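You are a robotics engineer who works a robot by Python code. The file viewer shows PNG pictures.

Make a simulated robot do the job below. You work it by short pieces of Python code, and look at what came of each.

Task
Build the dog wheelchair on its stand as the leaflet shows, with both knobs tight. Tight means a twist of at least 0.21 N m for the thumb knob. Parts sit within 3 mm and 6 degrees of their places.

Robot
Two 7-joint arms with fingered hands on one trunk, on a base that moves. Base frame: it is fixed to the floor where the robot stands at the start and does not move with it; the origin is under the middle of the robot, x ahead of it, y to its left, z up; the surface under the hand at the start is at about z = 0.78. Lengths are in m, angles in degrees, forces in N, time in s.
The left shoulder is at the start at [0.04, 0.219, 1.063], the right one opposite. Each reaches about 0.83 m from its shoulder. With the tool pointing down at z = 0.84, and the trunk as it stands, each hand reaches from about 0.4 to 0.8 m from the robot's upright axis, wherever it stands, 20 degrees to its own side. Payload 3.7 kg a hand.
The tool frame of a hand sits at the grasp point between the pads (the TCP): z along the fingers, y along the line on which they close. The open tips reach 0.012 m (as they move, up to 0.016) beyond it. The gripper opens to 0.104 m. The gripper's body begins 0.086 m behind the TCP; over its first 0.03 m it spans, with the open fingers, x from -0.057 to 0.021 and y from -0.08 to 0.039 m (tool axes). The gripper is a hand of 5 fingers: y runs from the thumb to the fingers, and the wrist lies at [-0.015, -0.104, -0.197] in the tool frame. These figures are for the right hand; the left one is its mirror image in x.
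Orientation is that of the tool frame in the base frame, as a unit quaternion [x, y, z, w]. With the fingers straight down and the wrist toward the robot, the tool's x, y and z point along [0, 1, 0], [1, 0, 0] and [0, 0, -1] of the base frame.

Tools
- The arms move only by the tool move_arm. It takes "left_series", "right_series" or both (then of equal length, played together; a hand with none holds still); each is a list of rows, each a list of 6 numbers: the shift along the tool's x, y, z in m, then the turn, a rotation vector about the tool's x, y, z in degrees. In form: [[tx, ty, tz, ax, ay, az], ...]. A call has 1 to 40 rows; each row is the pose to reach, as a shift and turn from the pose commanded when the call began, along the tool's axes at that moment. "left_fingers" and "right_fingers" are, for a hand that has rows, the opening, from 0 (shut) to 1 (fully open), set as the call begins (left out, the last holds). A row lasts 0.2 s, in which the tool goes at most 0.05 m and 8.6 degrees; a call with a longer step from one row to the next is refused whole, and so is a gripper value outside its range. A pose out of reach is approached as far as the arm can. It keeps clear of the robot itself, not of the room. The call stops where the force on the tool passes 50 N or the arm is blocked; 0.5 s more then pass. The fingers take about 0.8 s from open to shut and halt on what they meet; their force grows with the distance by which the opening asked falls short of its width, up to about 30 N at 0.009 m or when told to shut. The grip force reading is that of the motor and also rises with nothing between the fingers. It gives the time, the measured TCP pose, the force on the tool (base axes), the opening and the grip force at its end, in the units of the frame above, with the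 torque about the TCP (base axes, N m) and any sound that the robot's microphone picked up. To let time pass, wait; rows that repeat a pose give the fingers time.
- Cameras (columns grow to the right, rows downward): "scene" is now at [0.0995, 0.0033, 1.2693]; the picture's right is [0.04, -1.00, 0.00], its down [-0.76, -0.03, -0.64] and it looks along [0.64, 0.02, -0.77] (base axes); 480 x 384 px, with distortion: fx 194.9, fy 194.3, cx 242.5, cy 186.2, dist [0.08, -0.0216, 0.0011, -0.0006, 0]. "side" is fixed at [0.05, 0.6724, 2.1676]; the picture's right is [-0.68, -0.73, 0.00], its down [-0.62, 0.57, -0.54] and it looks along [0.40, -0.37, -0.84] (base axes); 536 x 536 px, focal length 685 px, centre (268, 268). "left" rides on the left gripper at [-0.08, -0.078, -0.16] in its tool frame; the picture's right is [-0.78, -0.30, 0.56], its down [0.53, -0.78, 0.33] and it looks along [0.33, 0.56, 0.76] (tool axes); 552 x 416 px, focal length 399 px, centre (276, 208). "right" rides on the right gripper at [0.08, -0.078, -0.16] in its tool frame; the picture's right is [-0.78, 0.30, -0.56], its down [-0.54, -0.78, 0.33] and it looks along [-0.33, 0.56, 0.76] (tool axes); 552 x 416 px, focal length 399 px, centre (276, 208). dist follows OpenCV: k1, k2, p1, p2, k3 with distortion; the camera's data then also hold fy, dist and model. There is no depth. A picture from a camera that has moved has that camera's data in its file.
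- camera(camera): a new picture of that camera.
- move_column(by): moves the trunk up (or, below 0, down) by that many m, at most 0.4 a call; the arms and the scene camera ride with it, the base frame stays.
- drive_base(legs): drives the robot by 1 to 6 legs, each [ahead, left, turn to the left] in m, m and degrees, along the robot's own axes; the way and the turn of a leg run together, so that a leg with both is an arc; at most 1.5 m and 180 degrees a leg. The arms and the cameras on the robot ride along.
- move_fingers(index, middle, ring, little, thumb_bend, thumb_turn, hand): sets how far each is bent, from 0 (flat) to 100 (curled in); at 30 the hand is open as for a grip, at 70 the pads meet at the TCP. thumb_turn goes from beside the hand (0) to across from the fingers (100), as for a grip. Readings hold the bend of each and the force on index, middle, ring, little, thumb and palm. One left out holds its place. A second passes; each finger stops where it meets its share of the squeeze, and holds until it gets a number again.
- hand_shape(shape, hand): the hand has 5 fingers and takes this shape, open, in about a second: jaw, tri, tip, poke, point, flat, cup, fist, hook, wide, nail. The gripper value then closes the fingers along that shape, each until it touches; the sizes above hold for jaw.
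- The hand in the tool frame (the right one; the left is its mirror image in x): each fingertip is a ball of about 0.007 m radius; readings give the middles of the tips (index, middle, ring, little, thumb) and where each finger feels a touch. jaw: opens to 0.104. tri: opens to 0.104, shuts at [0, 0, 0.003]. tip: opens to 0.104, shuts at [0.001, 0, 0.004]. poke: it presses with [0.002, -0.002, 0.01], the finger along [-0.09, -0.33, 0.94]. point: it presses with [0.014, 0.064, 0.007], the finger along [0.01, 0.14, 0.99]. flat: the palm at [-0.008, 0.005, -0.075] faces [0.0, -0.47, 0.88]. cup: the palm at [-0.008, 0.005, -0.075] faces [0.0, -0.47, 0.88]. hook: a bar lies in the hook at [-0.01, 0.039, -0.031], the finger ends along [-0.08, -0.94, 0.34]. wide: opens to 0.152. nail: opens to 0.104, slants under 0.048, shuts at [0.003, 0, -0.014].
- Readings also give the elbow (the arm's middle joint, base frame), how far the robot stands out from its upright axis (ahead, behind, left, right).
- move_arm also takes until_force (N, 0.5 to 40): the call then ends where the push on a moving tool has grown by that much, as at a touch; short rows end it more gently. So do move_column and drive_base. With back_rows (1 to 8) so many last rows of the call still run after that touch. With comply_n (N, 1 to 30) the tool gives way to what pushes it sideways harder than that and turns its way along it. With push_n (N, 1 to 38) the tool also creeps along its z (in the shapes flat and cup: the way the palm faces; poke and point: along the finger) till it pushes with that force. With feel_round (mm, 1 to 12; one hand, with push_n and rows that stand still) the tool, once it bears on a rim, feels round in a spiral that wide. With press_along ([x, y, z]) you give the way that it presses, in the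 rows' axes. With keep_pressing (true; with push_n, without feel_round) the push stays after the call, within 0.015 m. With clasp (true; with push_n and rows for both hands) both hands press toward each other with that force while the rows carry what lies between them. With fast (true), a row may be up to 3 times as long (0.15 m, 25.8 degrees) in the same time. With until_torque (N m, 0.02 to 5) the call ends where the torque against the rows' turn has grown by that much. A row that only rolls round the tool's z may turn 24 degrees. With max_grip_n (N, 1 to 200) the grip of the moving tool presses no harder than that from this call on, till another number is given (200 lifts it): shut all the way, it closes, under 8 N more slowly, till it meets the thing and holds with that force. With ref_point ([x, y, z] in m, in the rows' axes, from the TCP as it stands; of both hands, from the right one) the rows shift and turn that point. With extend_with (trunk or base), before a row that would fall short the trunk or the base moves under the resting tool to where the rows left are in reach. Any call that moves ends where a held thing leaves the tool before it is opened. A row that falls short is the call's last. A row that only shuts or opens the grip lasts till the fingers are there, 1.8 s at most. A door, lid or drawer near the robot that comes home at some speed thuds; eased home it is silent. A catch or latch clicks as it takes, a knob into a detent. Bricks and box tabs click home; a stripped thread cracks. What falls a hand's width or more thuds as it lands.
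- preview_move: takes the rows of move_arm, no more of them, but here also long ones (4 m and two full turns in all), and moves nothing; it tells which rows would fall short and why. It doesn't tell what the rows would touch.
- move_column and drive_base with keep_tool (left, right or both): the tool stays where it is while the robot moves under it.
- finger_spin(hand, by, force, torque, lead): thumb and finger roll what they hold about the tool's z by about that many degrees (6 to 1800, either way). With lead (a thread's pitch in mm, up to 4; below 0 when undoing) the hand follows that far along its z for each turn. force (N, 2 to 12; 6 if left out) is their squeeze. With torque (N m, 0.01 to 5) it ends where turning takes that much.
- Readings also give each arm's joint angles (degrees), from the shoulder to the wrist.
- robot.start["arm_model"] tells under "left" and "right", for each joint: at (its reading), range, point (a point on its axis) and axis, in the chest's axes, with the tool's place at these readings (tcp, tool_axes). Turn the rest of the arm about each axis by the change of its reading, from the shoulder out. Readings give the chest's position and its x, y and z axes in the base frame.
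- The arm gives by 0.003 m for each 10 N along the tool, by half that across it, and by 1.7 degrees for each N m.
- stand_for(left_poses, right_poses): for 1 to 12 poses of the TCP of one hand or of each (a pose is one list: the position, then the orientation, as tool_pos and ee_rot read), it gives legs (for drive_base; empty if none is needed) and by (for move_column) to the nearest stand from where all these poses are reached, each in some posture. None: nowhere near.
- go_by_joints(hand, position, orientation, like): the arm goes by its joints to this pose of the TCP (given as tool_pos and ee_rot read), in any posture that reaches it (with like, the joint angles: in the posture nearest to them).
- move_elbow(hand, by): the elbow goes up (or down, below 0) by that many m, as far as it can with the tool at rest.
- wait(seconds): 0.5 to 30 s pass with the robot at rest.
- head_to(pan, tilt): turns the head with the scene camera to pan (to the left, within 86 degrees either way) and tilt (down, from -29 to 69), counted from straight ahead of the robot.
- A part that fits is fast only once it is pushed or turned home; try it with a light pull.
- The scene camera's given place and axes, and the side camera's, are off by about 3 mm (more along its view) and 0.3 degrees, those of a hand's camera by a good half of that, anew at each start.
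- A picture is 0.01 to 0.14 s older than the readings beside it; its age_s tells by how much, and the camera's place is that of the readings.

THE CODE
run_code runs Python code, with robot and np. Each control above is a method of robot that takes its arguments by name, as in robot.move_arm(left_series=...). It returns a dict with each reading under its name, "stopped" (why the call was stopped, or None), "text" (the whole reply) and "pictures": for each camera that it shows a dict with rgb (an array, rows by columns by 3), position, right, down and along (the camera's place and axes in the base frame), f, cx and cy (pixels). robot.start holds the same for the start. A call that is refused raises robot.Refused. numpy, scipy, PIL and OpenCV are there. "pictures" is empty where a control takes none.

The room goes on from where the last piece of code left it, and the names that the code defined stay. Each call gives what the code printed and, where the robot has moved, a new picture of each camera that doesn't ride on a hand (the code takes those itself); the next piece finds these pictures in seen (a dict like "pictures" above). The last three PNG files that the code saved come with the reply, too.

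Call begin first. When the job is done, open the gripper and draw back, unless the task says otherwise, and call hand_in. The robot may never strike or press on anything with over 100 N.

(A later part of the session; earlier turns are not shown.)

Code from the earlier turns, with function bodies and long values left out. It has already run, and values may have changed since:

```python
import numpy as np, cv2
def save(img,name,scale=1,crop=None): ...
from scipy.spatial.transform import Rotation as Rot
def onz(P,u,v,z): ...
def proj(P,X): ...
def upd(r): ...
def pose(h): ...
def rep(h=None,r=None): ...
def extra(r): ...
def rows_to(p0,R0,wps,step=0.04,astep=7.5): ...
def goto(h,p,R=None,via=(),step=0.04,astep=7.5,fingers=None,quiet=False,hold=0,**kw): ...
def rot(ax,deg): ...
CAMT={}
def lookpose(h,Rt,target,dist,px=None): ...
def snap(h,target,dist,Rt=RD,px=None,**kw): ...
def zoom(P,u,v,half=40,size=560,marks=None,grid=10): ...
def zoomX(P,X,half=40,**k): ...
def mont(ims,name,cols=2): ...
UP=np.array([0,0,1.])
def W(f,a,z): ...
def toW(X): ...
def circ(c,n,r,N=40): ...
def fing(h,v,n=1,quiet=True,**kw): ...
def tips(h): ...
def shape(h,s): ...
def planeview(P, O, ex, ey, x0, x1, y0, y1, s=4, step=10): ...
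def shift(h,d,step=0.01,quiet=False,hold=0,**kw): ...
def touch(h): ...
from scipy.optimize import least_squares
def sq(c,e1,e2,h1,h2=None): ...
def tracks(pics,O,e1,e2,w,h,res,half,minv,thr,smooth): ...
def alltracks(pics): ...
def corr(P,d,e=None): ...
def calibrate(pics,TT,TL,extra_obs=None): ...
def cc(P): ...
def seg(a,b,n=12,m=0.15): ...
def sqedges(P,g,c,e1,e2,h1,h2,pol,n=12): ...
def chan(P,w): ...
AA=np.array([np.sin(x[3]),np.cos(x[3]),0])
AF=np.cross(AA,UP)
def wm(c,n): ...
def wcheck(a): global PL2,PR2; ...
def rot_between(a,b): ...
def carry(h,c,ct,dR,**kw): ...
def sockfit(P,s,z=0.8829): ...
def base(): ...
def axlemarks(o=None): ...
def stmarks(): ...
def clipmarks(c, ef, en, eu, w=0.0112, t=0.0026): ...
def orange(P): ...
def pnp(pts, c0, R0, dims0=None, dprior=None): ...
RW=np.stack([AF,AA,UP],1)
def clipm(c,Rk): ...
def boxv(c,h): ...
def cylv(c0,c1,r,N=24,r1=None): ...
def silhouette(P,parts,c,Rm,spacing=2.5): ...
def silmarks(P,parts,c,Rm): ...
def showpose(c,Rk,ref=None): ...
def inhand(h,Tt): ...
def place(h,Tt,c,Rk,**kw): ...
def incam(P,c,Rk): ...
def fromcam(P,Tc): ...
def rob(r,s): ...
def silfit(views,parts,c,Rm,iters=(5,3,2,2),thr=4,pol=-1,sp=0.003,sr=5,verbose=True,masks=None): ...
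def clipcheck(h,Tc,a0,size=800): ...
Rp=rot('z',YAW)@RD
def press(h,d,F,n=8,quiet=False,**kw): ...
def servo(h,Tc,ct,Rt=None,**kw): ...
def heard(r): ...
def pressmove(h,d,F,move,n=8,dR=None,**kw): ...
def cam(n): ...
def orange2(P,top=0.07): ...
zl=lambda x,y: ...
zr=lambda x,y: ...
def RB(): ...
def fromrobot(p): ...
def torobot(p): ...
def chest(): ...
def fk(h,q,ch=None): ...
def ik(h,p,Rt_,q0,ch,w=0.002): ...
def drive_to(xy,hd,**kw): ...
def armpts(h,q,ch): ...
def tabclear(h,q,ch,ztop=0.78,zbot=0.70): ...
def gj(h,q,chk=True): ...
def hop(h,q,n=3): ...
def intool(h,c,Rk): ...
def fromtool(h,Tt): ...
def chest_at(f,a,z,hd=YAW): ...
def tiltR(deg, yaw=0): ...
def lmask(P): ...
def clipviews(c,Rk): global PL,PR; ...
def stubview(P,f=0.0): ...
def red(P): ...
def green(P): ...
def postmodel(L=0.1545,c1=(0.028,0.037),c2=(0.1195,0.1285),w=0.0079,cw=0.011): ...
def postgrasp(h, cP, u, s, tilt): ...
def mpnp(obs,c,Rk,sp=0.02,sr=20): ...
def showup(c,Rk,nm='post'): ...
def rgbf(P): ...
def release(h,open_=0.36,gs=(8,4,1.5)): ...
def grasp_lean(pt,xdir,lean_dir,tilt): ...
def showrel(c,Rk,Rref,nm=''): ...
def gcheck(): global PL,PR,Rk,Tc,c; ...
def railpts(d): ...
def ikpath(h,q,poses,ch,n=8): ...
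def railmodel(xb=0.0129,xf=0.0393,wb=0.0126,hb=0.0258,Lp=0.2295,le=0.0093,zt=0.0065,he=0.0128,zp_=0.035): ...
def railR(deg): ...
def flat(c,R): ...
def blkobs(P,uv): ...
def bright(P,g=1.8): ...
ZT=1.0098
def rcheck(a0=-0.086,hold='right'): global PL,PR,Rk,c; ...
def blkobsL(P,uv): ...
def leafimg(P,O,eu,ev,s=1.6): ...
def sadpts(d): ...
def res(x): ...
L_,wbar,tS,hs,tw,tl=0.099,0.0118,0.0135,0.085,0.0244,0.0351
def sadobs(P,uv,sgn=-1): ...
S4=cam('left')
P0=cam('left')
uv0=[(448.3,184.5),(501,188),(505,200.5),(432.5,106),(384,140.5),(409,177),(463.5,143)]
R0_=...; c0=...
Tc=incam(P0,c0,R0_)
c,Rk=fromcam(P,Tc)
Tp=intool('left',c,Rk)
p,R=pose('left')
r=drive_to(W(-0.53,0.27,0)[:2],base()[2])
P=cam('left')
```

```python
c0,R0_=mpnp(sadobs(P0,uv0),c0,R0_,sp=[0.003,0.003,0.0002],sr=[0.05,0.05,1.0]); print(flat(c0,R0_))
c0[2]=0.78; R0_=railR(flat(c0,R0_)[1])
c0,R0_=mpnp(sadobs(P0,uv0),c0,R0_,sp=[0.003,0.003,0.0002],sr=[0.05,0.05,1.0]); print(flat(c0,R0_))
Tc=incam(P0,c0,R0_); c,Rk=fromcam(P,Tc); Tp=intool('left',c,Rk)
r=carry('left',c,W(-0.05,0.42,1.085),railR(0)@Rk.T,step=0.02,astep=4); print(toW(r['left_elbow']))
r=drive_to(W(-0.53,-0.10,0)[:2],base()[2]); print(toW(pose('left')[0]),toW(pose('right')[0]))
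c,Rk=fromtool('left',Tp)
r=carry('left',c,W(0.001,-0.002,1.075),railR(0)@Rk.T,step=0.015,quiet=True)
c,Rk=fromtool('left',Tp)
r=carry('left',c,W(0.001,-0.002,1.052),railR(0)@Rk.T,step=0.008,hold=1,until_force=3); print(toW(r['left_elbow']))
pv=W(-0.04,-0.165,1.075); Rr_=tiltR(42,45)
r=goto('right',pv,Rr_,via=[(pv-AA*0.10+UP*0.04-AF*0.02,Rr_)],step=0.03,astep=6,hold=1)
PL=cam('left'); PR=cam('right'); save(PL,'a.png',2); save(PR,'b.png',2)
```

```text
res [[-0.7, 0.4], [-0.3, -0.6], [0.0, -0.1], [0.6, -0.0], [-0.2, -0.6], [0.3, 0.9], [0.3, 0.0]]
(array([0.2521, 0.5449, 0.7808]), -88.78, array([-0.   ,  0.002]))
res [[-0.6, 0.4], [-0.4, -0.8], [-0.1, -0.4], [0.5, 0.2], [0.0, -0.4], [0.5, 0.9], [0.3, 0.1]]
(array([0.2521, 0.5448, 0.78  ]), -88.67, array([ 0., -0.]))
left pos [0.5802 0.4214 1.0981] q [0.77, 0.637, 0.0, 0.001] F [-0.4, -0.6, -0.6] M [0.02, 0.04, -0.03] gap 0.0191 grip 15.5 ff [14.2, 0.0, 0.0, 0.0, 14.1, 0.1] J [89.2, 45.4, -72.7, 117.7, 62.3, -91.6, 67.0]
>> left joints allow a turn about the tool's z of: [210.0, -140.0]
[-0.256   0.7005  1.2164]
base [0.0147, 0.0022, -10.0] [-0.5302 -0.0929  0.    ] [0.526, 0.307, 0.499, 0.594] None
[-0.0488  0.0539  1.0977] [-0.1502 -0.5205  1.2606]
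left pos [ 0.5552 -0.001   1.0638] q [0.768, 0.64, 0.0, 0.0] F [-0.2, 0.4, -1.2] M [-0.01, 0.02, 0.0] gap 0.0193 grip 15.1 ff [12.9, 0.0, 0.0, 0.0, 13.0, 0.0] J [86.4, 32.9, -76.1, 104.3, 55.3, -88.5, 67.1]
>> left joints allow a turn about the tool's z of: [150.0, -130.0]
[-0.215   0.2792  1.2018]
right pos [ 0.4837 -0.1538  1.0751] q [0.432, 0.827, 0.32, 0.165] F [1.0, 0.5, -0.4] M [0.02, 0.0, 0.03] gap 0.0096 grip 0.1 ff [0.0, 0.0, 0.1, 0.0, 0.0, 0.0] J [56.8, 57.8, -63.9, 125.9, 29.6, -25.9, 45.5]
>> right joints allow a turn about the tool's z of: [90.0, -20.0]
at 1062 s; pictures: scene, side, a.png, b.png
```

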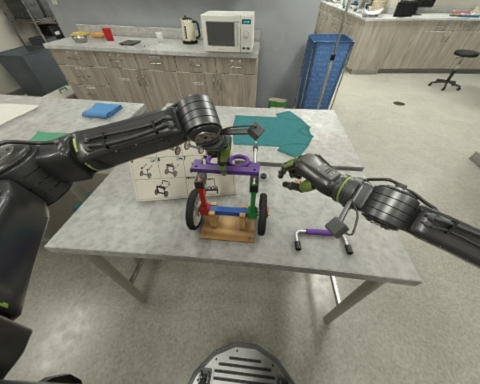

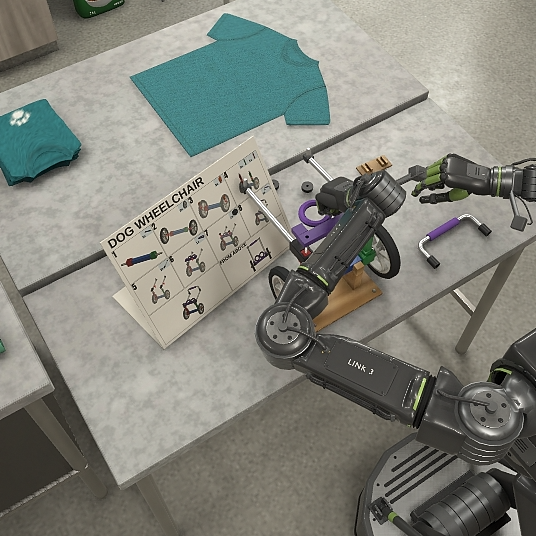

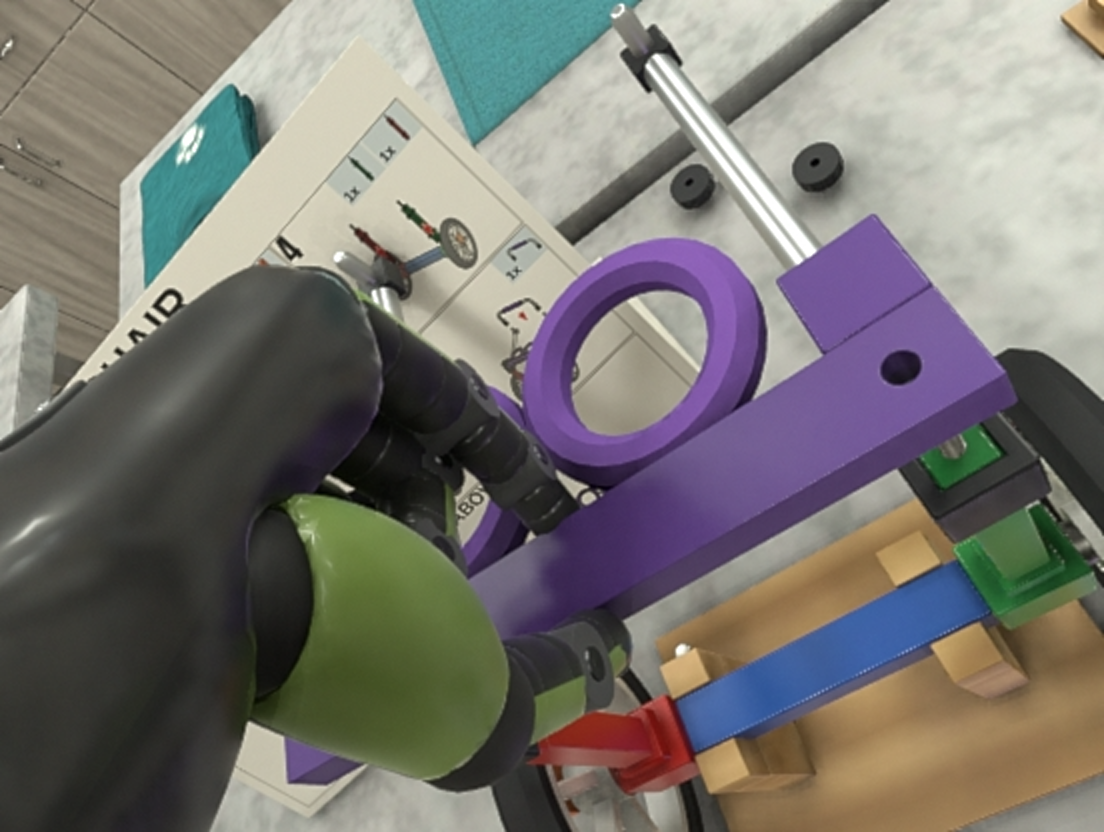

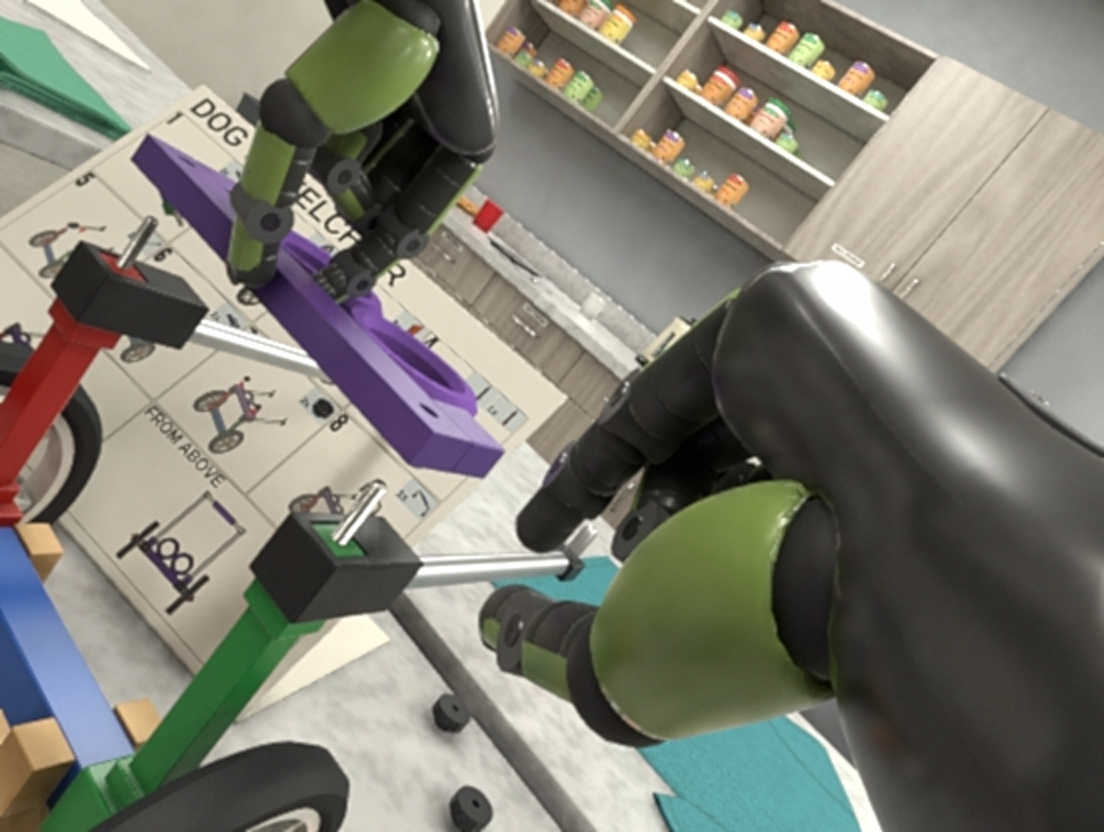

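```python
mont([zoom(bright(PL,1.3),450,178,80,size=700),zoom(bright(PL,1.3),165,370,40,size=700),zoom(bright(PR,1.3),75,105,45,size=700),zoom(bright(PR,1.3),205,240,50,size=700)],'a.png')
```

```text
at 1062 s; pictures: a.png
```

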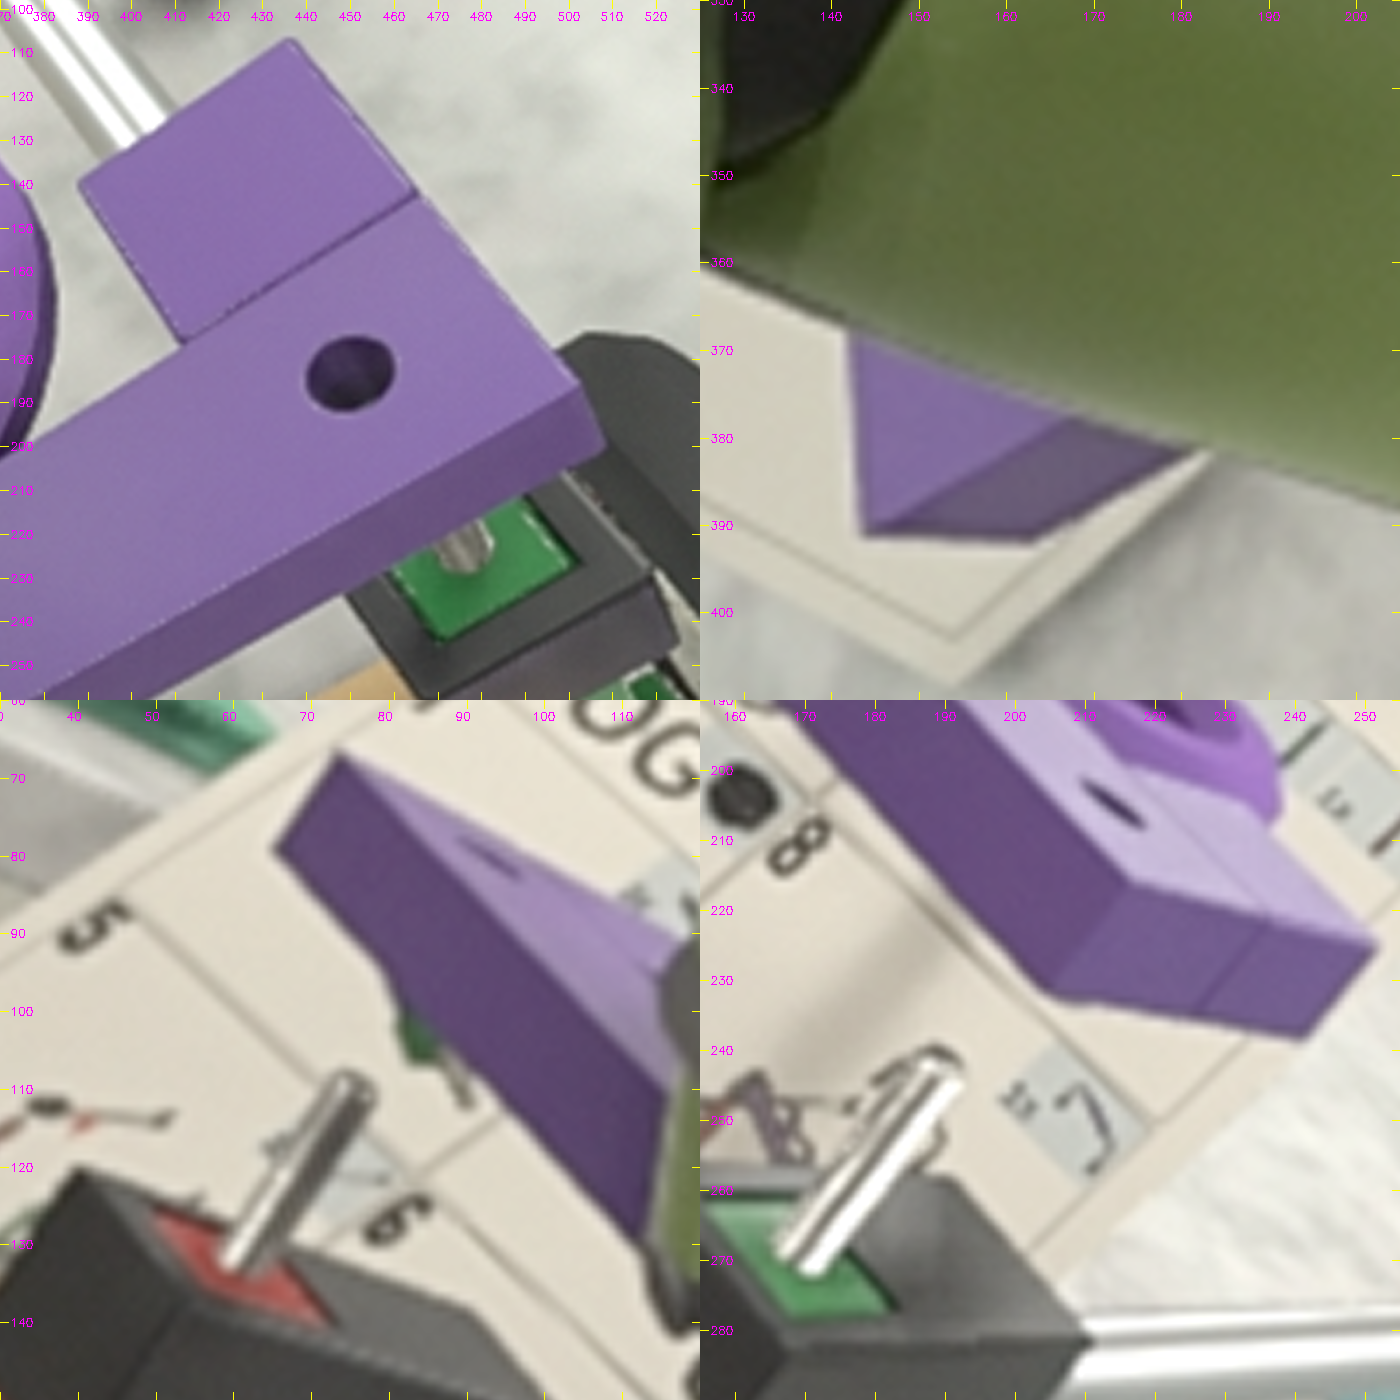

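```python
def sadjoint(oL,oR,postL,postR,c,Rk):
    def un(x): return c+x[:3],Rot.from_rotvec(x[3:6]).as_matrix()@Rk,x[6:9],W(x[9],-0.087+x[10],ZT),W(x[11],0.083+x[12],ZT),x[13]
    def res(x):
        cc_,RR,off,g,rd,lean=un(x); o=[]
        for X,uv in oL: o.append(proj(PL,cc_+RR@np.array(X))[0]-uv)
        for X,uv in oR: o.append(proj(PR,off+cc_+RR@np.array(X))[0]-uv)
        for X,uv in postL: o.append(proj(PL,g+RW@np.array(X))[0]-uv)
        for w_,hgt,uv in postR: o.append(proj(PR,off+(g if w_=='g' else rd)+UP*hgt+AF*hgt*lean)[0]-uv)
        return np.r_[np.concatenate(o),x[6:9]/0.0015,(x[12]-x[10])/0.0005,(x[11]-x[9])/0.002,x[13]/0.02]
    s=least_squares(res,np.zeros(14),x_scale=1e-3); cc_,RR,off,g,rd,lean=un(s.x)
    print('rms',np.sqrt(np.mean(s.fun**2)).round(2),'off',off@RW,'lean',round(lean,3)); print('saddle',flat(cc_,RR)); print('green',toW(g),'red',toW(rd))
    print('holes bottom: right',toW(cc_-RR[:,1]*hs),'left',toW(cc_+RR[:,1]*hs))
    return cc_,RR,g,rd,lean
oL=[(X,q) for _,X,q in sadobs(PL,[(450.2,183.5),(502.5,185.5),(508.5,199.5),(436.5,106),(387.5,139.5),(411.5,177),(465,141.5)])]+[((-wbar,L_,tS),(143.5,391)),((-wbar,L_,0),(163,392))]
oR=[((-wbar,L_,tS),(73.7,66.2)),((-wbar,L_,0),(65.3,79.2)),((0,hs,tS),(93,80.2)),((-wbar,-L_,tS),(216.3,215.8)),((-wbar,-L_,0),(204.7,232.5)),((tl,-L_,tS),(252,224.7)),((tl,-L_,0),(241.7,238.8)),((0,-hs,tS),(214.2,204.8))]
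postL=[((-0.0078,0.0078,0),(471.5,244.5)),((-0.0078,-0.0078,0),(500.5,226.5)),((0,0,0),(476,222.5))]
postR=[('r',0,(61.5,131)),('r',0.0255,(75.5,109.5)),('g',0,(169.5,269.3)),('g',0.0255,(189.5,241.5))]
c,Rk=fromcam(PL,Tc); print(flat(c,Rk))
c,Rk,g,rd,lean=sadjoint(oL,oR,postL,postR,c,Rk)
```

```text
(array([ 0.0019, -0.0001,  1.0538]), 0.47, array([0.001, 0.004]))
rms 0.61 off [-0.0002 -0.0003  0.0011] lean -0.004
saddle (array([ 0.003 , -0.0012,  1.0521]), -0.19, array([-0.036, -0.004]))
green [ 0.0043 -0.0873  1.0098] red [0.0035 0.0831 1.0098]
holes bottom: right [ 0.0028 -0.0862  1.0525] left [0.0033 0.0838 1.0518]
at 1062 s; pictures: none, as the robot has not moved
```

```python
Tc=incam(PL,c,Rk)
mid=(g+rd)/2; yaw=np.degrees(np.arctan2((g-rd)@AF,(rd-g)@AA)); print(yaw)
Rt=rot(AA,0.5)@railR(yaw)
r=carry('left',c,mid+UP*0.031,Rt@Rk.T,step=0.004,astep=1,hold=1,until_force=2)
PL=cam('left'); PR=cam('right'); c,Rk=fromcam(PL,Tc); print(flat(c,Rk))
def sadmarks(c,Rk): return [circ(c+Rk@np.array([0,s*hs,z_]),Rk[:,2],0.0037) for s in (1,-1) for z_ in (0,tS)]+[np.array([c+Rk@np.array(x) for x in [(-wbar,-L_,0),(-wbar,L_,0),(-wbar,L_,tS),(-wbar,-L_,tS),(-wbar,-L_,0),(tl,-L_,0),(tl,-L_,tS),(-wbar,-L_,tS)]])]
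def sadshow():
    mont([zoom(bright(PL,1.3),465,195,55,size=560,marks=sadmarks(c,Rk)+[g,g+UP*0.0255]),zoomX(bright(PR,1.3),rd+UP*0.02,35,marks=sadmarks(c,Rk)+[rd]),zoomX(bright(PR,1.3),g+UP*0.02,45,marks=sadmarks(c,Rk)+[g])],'a.png',3)
sadshow()
```

```text
0.2637345014157863
left pos [0.555  0.0001 1.052 ] q [0.766, 0.643, 0.01, 0.007] F [-0.3, 0.1, -0.4] M [0.03, 0.01, -0.02] gap 0.0193 grip 14.6 ff [13.0, 0.0, 0.1, 0.0, 13.1, 0.0] J [85.0, 33.3, -77.1, 106.2, 52.3, -88.0, 69.2]
>> left joints allow a turn about the tool's z of: [150.0, -140.0]
(array([ 0.0039, -0.002 ,  1.0392]), 0.14, array([-0.013, -0.001]))
at 1063 s; pictures: scene, side, a.png
```

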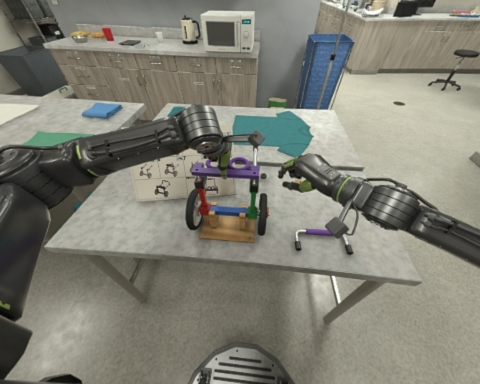

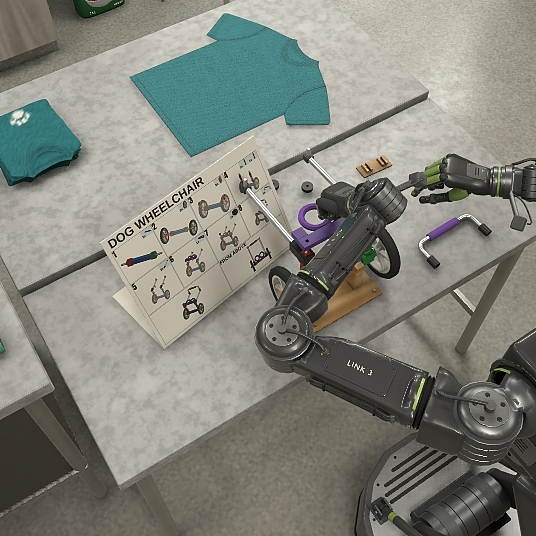

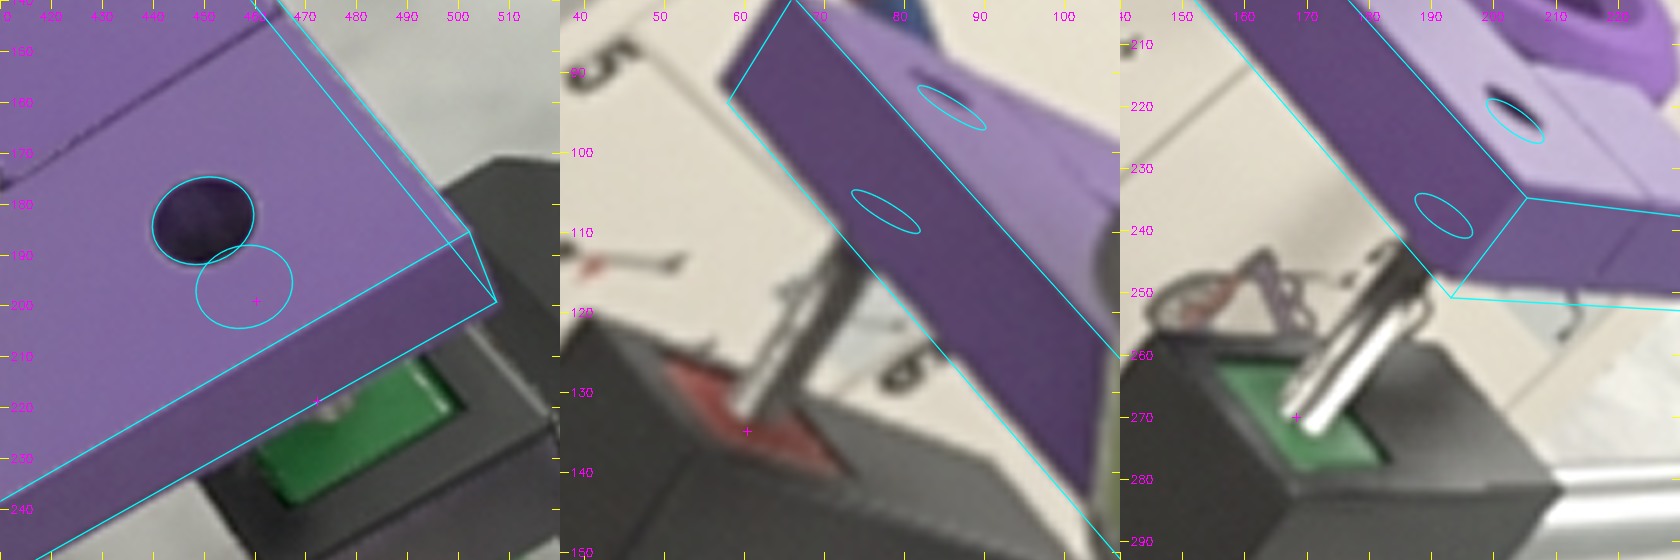

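```python
oR=[((-wbar,L_,0),(56.7,91.5)),((0,hs,tS),(84.5,91.3)),((-wbar,-L_,tS),(205,232.5)),((-wbar,-L_,0),(192.7,248.5)),((0,-hs,tS),(203,220.3))]
postL=[((-0.0078,0.0078,0),(467,239.7)),((-0.0078,-0.0078,0),(498.3,221.5))]
c,Rk,g,rd,lean=sadjoint(oL,oR,postL,postR,c,Rk)
```

```text
rms 0.61 off [-0.0016  0.0001  0.0016] lean -0.001
saddle (array([ 0.0038, -0.002 ,  1.0394]), 0.15, array([-0.007, -0.001]))
green [ 0.0047 -0.0879  1.0098] red [0.0043 0.0824 1.0098]
holes bottom: right [ 0.004  -0.087   1.0395] left [0.0036 0.083  1.0393]
at 1063 s; pictures: none, as the robot has not moved
```

```python
r=shift('left',AF*0.0007-AA*0.0007,quiet=True)
z0=pose('left')[0][2]
r=shift('left',-UP*0.012,step=0.002,until_force=2,hold=1); print(pose('left')[0][2]-z0)
PL=cam('left'); PR=cam('right'); c,Rk=fromcam(PL,Tc); print(flat(c,Rk)); sadshow()
```

```text
left pos [ 0.5554 -0.0024  1.0407] q [0.766, 0.643, 0.01, 0.007] F [-0.2, 0.6, -1.1] M [-0.04, 0.07, 0.01] gap 0.0194 grip 15.0 ff [13.1, 0.0, 0.0, 0.0, 13.1, 0.0] J [85.4, 33.2, -79.0, 106.0, 52.1, -86.6, 70.3]
>> left joints allow a turn about the tool's z of: [160.0, -140.0]
-0.0132000000000001
(array([ 0.0035, -0.0041,  1.0274]), 0.32, array([-0.015, -0.002]))
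at 1065 s; pictures: scene, side, a.png
```

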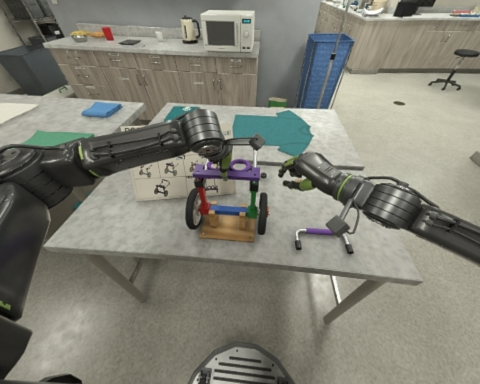

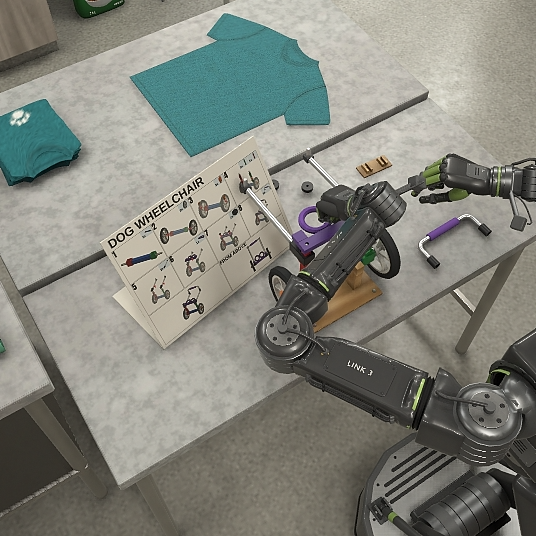

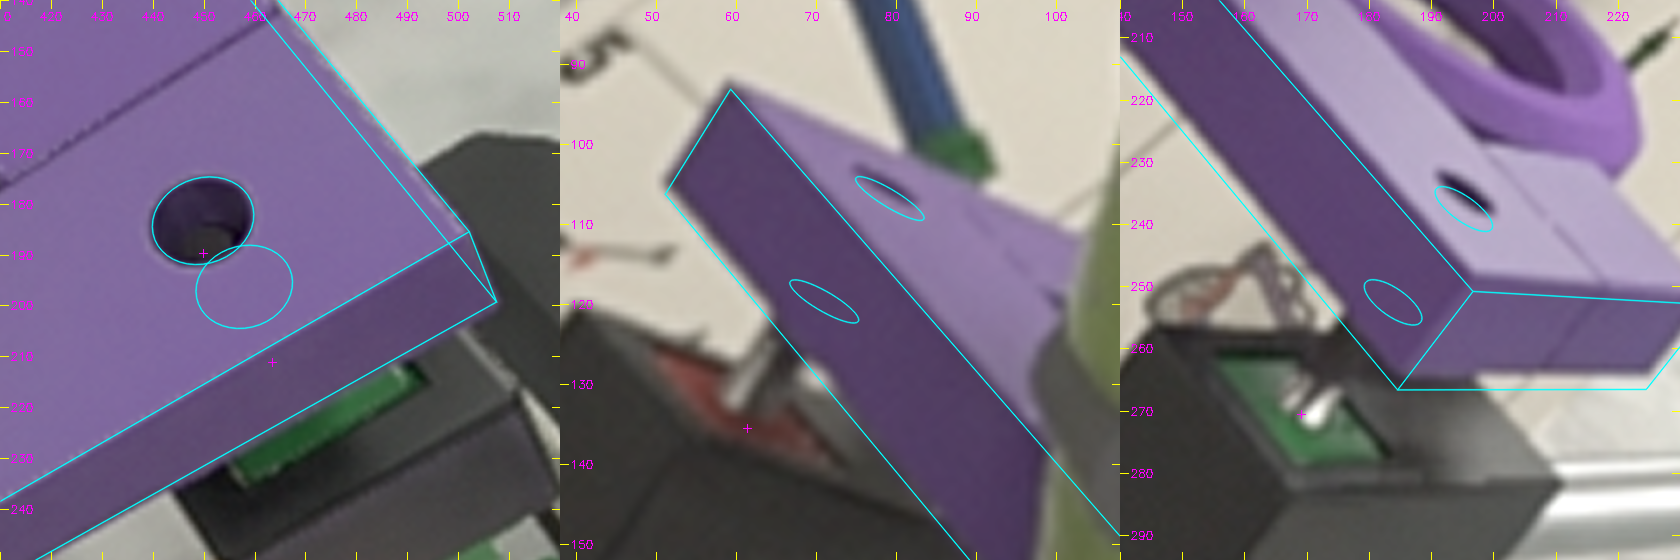

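```python
z0=pose('left')[0][2]
r=shift('left',-UP*0.022-AF*0.0004,step=0.003,until_force=5,hold=1); print(pose('left')[0][2]-z0,heard(r))
PL=cam('left'); PR=cam('right'); c,Rk=fromcam(PL,Tc); print(flat(c,Rk))
mont([zoom(bright(PL,1.3),465,195,55,size=560),zoomX(bright(PR,1.3),rd+UP*0.01,35),zoomX(bright(PR,1.3),g+UP*0.01,45)],'a.png',3)
```

```text
left pos [ 0.5553 -0.0018  1.0248] q [0.766, 0.643, 0.01, 0.007] F [-0.2, -0.1, 2.0] M [0.04, 0.07, -0.01] gap 0.0194 grip 15.2 ff [13.9, 0.0, 0.0, 0.0, 14.0, 0.0] J [83.5, 33.4, -79.7, 106.1, 50.2, -85.4, 70.7]
STOPPED stopped in row 9 (left hand): the force on the tool changed by as much as was asked; the commanded pose now lies on the row's line, as far along as the tool got
>> left joints allow a turn about the tool's z of: [160.0, -140.0] | stopped in row 9 (left hand): the force on the tool changed by as much as was asked; the commanded pose now lies on the row's line, as far along as the tool got
-0.015900000000000025 []
(array([ 0.0028, -0.0042,  1.011 ]), 0.11, array([-0.015, -0.004]))
at 1068 s; pictures: scene, side, a.png
```

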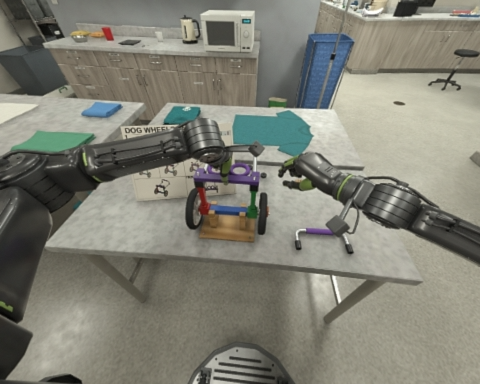

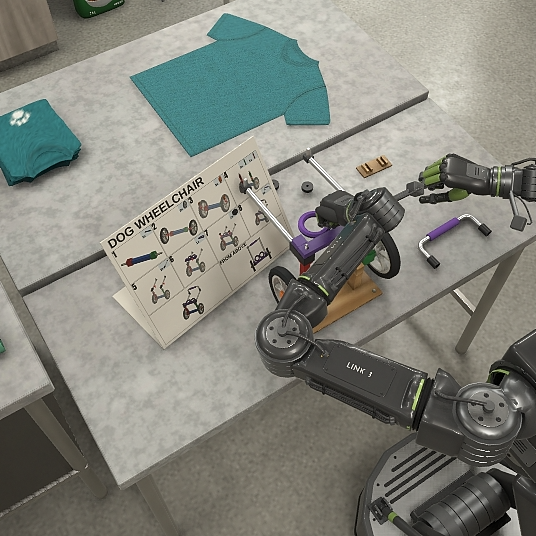

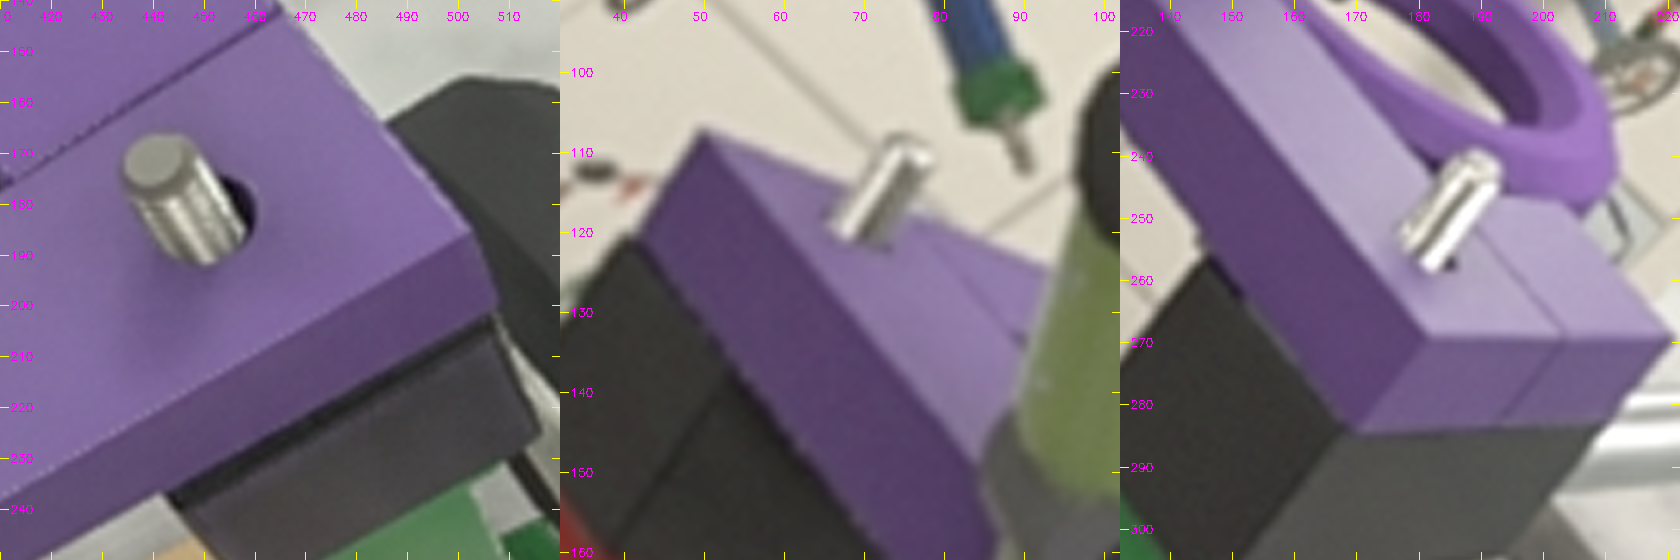

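```python
r=release('left',0.27,gs=(7,3,1.2)); touch('left')
r=shift('left',UP*0.02,step=0.004,until_force=2,max_grip_n=200); print(heard(r))
r=shift('left',UP*0.05,step=0.015); print(heard(r))
PL=cam('left'); PR=cam('right'); save(PL,'a.png',1.6); save(PR,'b.png',1.6)
```

```text
7 [-0.6, 0.1, 0.6] [7.6, 0.0, 0.1, 0.0, 7.8, 0.1] []
3 [-1.0, -1.4, 1.1] [3.3, 0.1, 0.0, 0.1, 3.2, 0.1] []
1.2 [0.5, -1.5, 0.6] [1.4, 0.0, 0.1, 0.0, 1.3, 0.0] []
open [-0.1, -0.1, 0.7] [0.1, 0.0, 0.0, 0.0, 0.0, 0.0] []
[] [[-0.2, 21.2, 4.0], [9.4, -3.3, -47.7], [25.3, -7.1, -55.9], [36.7, -7.7, -63.0], [-0.2, -21.7, 2.8]]
left pos [ 0.556  -0.0024  1.0444] q [0.766, 0.643, 0.01, 0.007] F [0.2, 0.1, 0.2] M [-0.02, -0.02, -0.03] gap 0.0269 grip 0.1 ff [0.1, 0.1, 0.0, 0.0, 0.0, 0.0] J [85.2, 33.1, -78.3, 105.9, 52.1, -87.1, 69.8]
>> left joints allow a turn about the tool's z of: [150.0, -140.0]
[]
left pos [ 0.5554 -0.0023  1.0941] q [0.766, 0.643, 0.01, 0.007] F [0.2, -0.6, -0.5] M [0.0, 0.0, -0.02] gap 0.0269 grip 0.1 ff [0.0, 0.1, 0.0, 0.0, 0.1, 0.1] J [89.8, 31.9, -74.6, 104.1, 57.1, -91.3, 67.0]
>> left joints allow a turn about the tool's z of: [140.0, -130.0]
[]
at 1074 s; pictures: scene, side, a.png, b.png
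```

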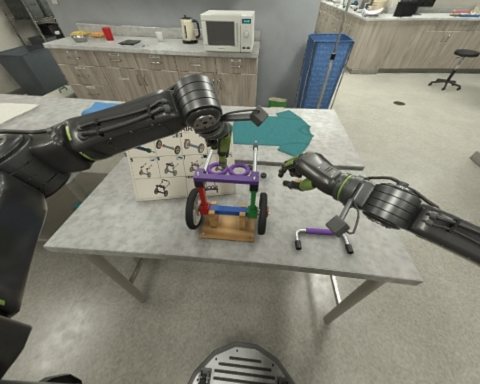

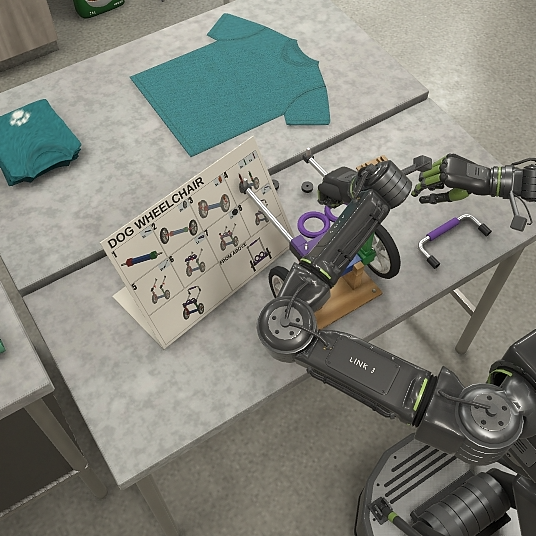

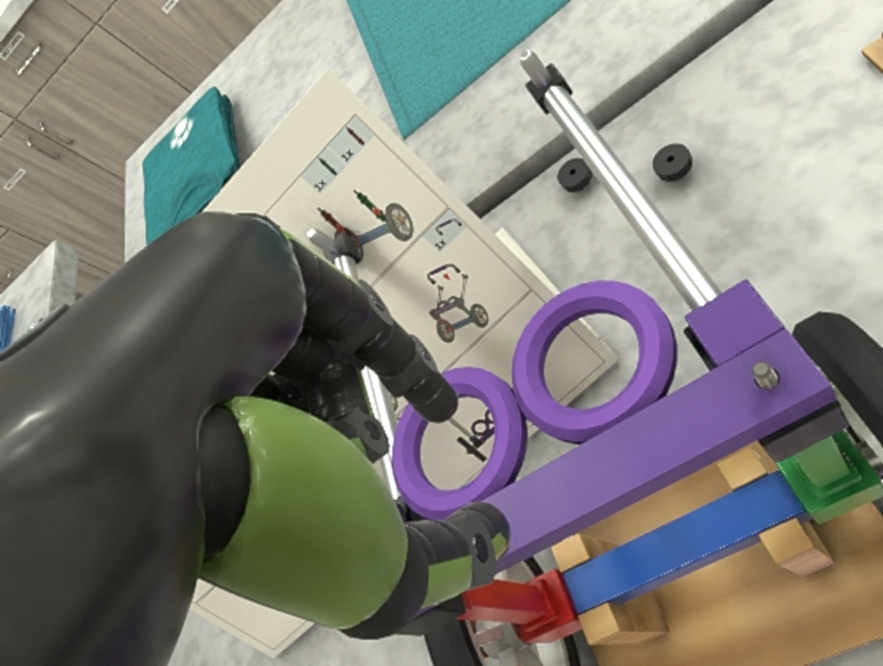

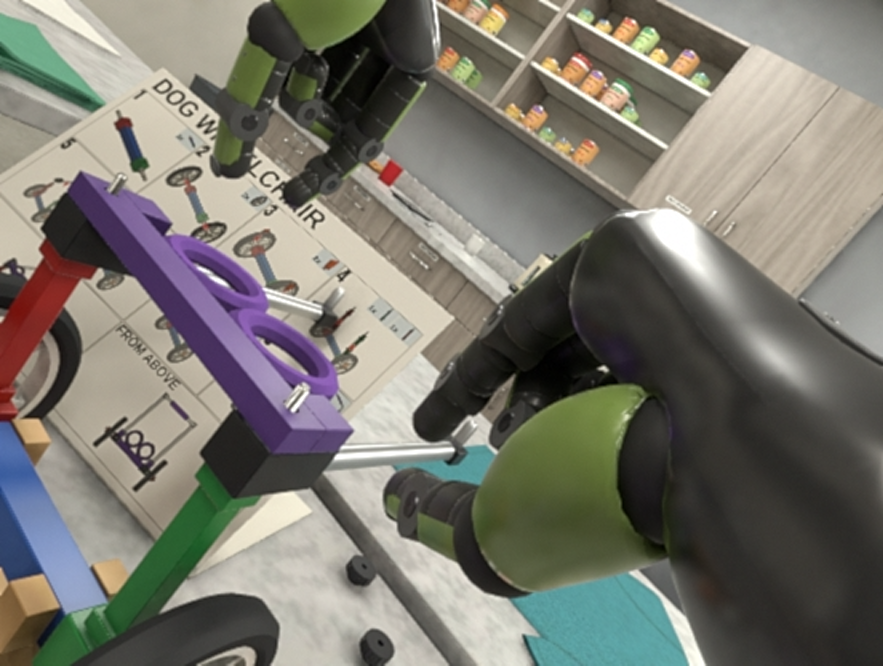

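```python
k1=onz(PL,672/1.6,160/1.6,0.794); k2=onz(PL,574/1.6,172/1.6,0.794); print(toW(k1),toW(k2))
p,R=pose('left')
r=goto('left',W(-0.17,0.30,1.26),tiltR(50,-25),via=[(p+UP*0.04+AA*0.05,R)],step=0.03,astep=6); print(toW(r['left_elbow']))
p,R=pose('right')
r=goto('right',W(-0.08,-0.33,1.09),tiltR(10,60),via=[(p-AA*0.06+UP*0.01,R)],step=0.03,astep=6); print(toW(r['right_elbow']))
r=upd(robot.move_column(by=-0.10)); print(r['chest position'])
r=drive_to(W(-0.345,-0.09,0)[:2],base()[2]); print(toW(pose('left')[0]),toW(pose('right')[0]),toW(r['left_elbow']),toW(r['right_elbow']))
Rt=rot(AA,-20)@rot('z',85)@Rp
pv=lookpose('right',Rt,(k1+k2)/2,0.30,px=(170,190)); print(toW(pv),toW(pv+Rt@CAMT['right'][0]),toW(pv+Rt@np.array([-0.015,-0.104,-0.197])))
p0,R0=pose('right'); print(robot.preview_move(right_series=rows_to(p0,R0,[(pv-AA*0.06+UP*0.02,Rt),(pv,Rt)],0.03,6))['text'][:400])
```

```text
[ 0.285  -0.1279  0.794 ] [ 0.3387 -0.0572  0.794 ]
left pos [0.4381 0.3272 1.257 ] q [0.803, 0.419, 0.194, 0.376] F [0.3, 0.4, -1.5] M [0.01, -0.03, 0.0] gap 0.0269 grip 0.0 ff [0.0, 0.1, 0.0, 0.0, 0.0, 0.0] J [106.5, 118.6, -77.7, 123.0, 134.1, -35.1, -31.4]
>> left joints allow a turn about the tool's z of: [180.0, -30.0]
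[-0.624   0.4101  1.1689]
right pos [ 0.4177 -0.3111  1.0902] q [0.343, 0.935, 0.084, 0.032] F [-0.5, -0.3, -0.2] M [0.05, 0.0, 0.05] gap 0.0096 grip 0.0 ff [0.0, 0.0, 0.1, 0.0, 0.1, 0.0] J [93.4, 73.4, -82.3, 109.2, 114.9, -56.7, -27.8]
>> right joints allow a turn about the tool's z of: [180.0, -160.0]
[-0.3781 -0.6155  1.2126]
[0.0132, -0.0015, 1.1053]
base [0.1956, -0.0327, -9.6] [-0.346  -0.0954  0.    ] [0.509, 0.378, 0.571, 0.585] None
[0.0142 0.3047 1.1558] [ 0.1068 -0.3288  0.9893] [-0.4394  0.4124  1.0704] [-0.1914 -0.6123  1.1133]
[ 0.3177 -0.1667  0.9019] [ 0.1826 -0.2378  1.0224] [ 0.2559 -0.2716  1.089 ]
every row is in reach
right fingertips at the last pose, as now bent (base frame): [[0.84, -0.208, 0.899], [0.827, -0.222, 0.95], [0.838, -0.229, 0.964], [0.846, -0.232, 0.973], [0.834, -0.232, 0.899]]
at 1085 s; pictures: scene, side
```

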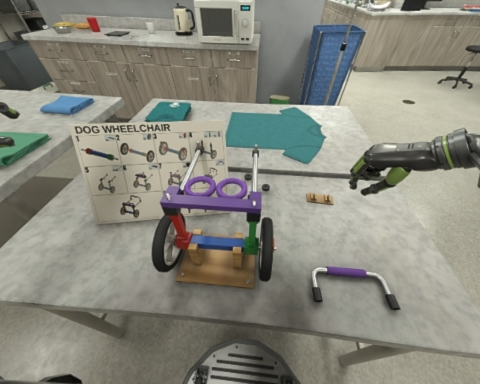

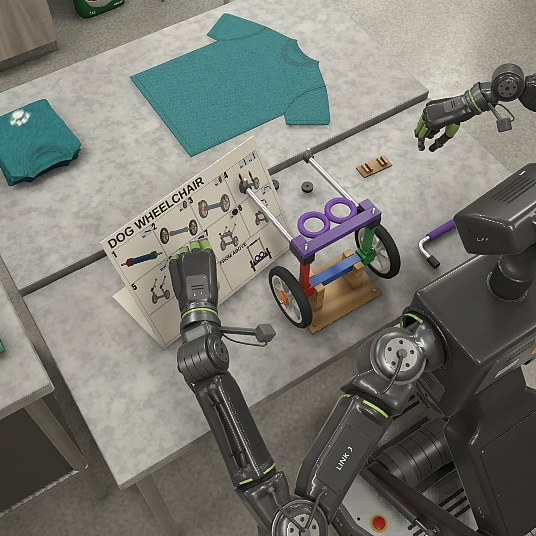

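```python
import inspect
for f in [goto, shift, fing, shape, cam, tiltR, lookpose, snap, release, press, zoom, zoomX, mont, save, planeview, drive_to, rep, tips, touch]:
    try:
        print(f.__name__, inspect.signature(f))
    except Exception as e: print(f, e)
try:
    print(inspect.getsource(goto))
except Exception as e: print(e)
S=cam('scene'); D=cam('side')
save(S['rgb'],'s.png') if False else None
print(S.keys())
```

```text
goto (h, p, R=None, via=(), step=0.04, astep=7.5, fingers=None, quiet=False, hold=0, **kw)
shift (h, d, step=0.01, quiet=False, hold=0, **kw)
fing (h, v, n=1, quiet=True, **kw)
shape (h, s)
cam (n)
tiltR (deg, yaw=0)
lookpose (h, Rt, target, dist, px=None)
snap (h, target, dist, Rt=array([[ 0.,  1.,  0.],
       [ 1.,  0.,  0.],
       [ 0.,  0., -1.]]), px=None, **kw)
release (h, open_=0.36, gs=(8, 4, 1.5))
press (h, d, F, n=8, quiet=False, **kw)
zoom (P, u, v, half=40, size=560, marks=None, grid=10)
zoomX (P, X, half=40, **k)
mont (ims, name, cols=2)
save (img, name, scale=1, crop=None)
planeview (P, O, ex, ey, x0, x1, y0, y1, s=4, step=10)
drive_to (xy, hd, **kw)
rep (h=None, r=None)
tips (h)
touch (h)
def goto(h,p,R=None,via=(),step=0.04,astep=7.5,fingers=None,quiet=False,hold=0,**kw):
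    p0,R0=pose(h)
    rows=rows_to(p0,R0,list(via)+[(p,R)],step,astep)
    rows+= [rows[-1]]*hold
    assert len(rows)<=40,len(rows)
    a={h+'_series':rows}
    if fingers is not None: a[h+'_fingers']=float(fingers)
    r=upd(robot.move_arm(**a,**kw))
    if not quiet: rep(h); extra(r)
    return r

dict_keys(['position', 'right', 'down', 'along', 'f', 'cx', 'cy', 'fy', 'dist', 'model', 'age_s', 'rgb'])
at 1085 s; pictures: none, as the robot has not moved
```

```python
save(S['rgb'],'s.png',scale=2); save(D['rgb'],'d.png',scale=2)
PR=cam('right'); save(PR['rgb'],'r.png',scale=2)
```

```text
at 1085 s; pictures: s.png, d.png, r.png
```

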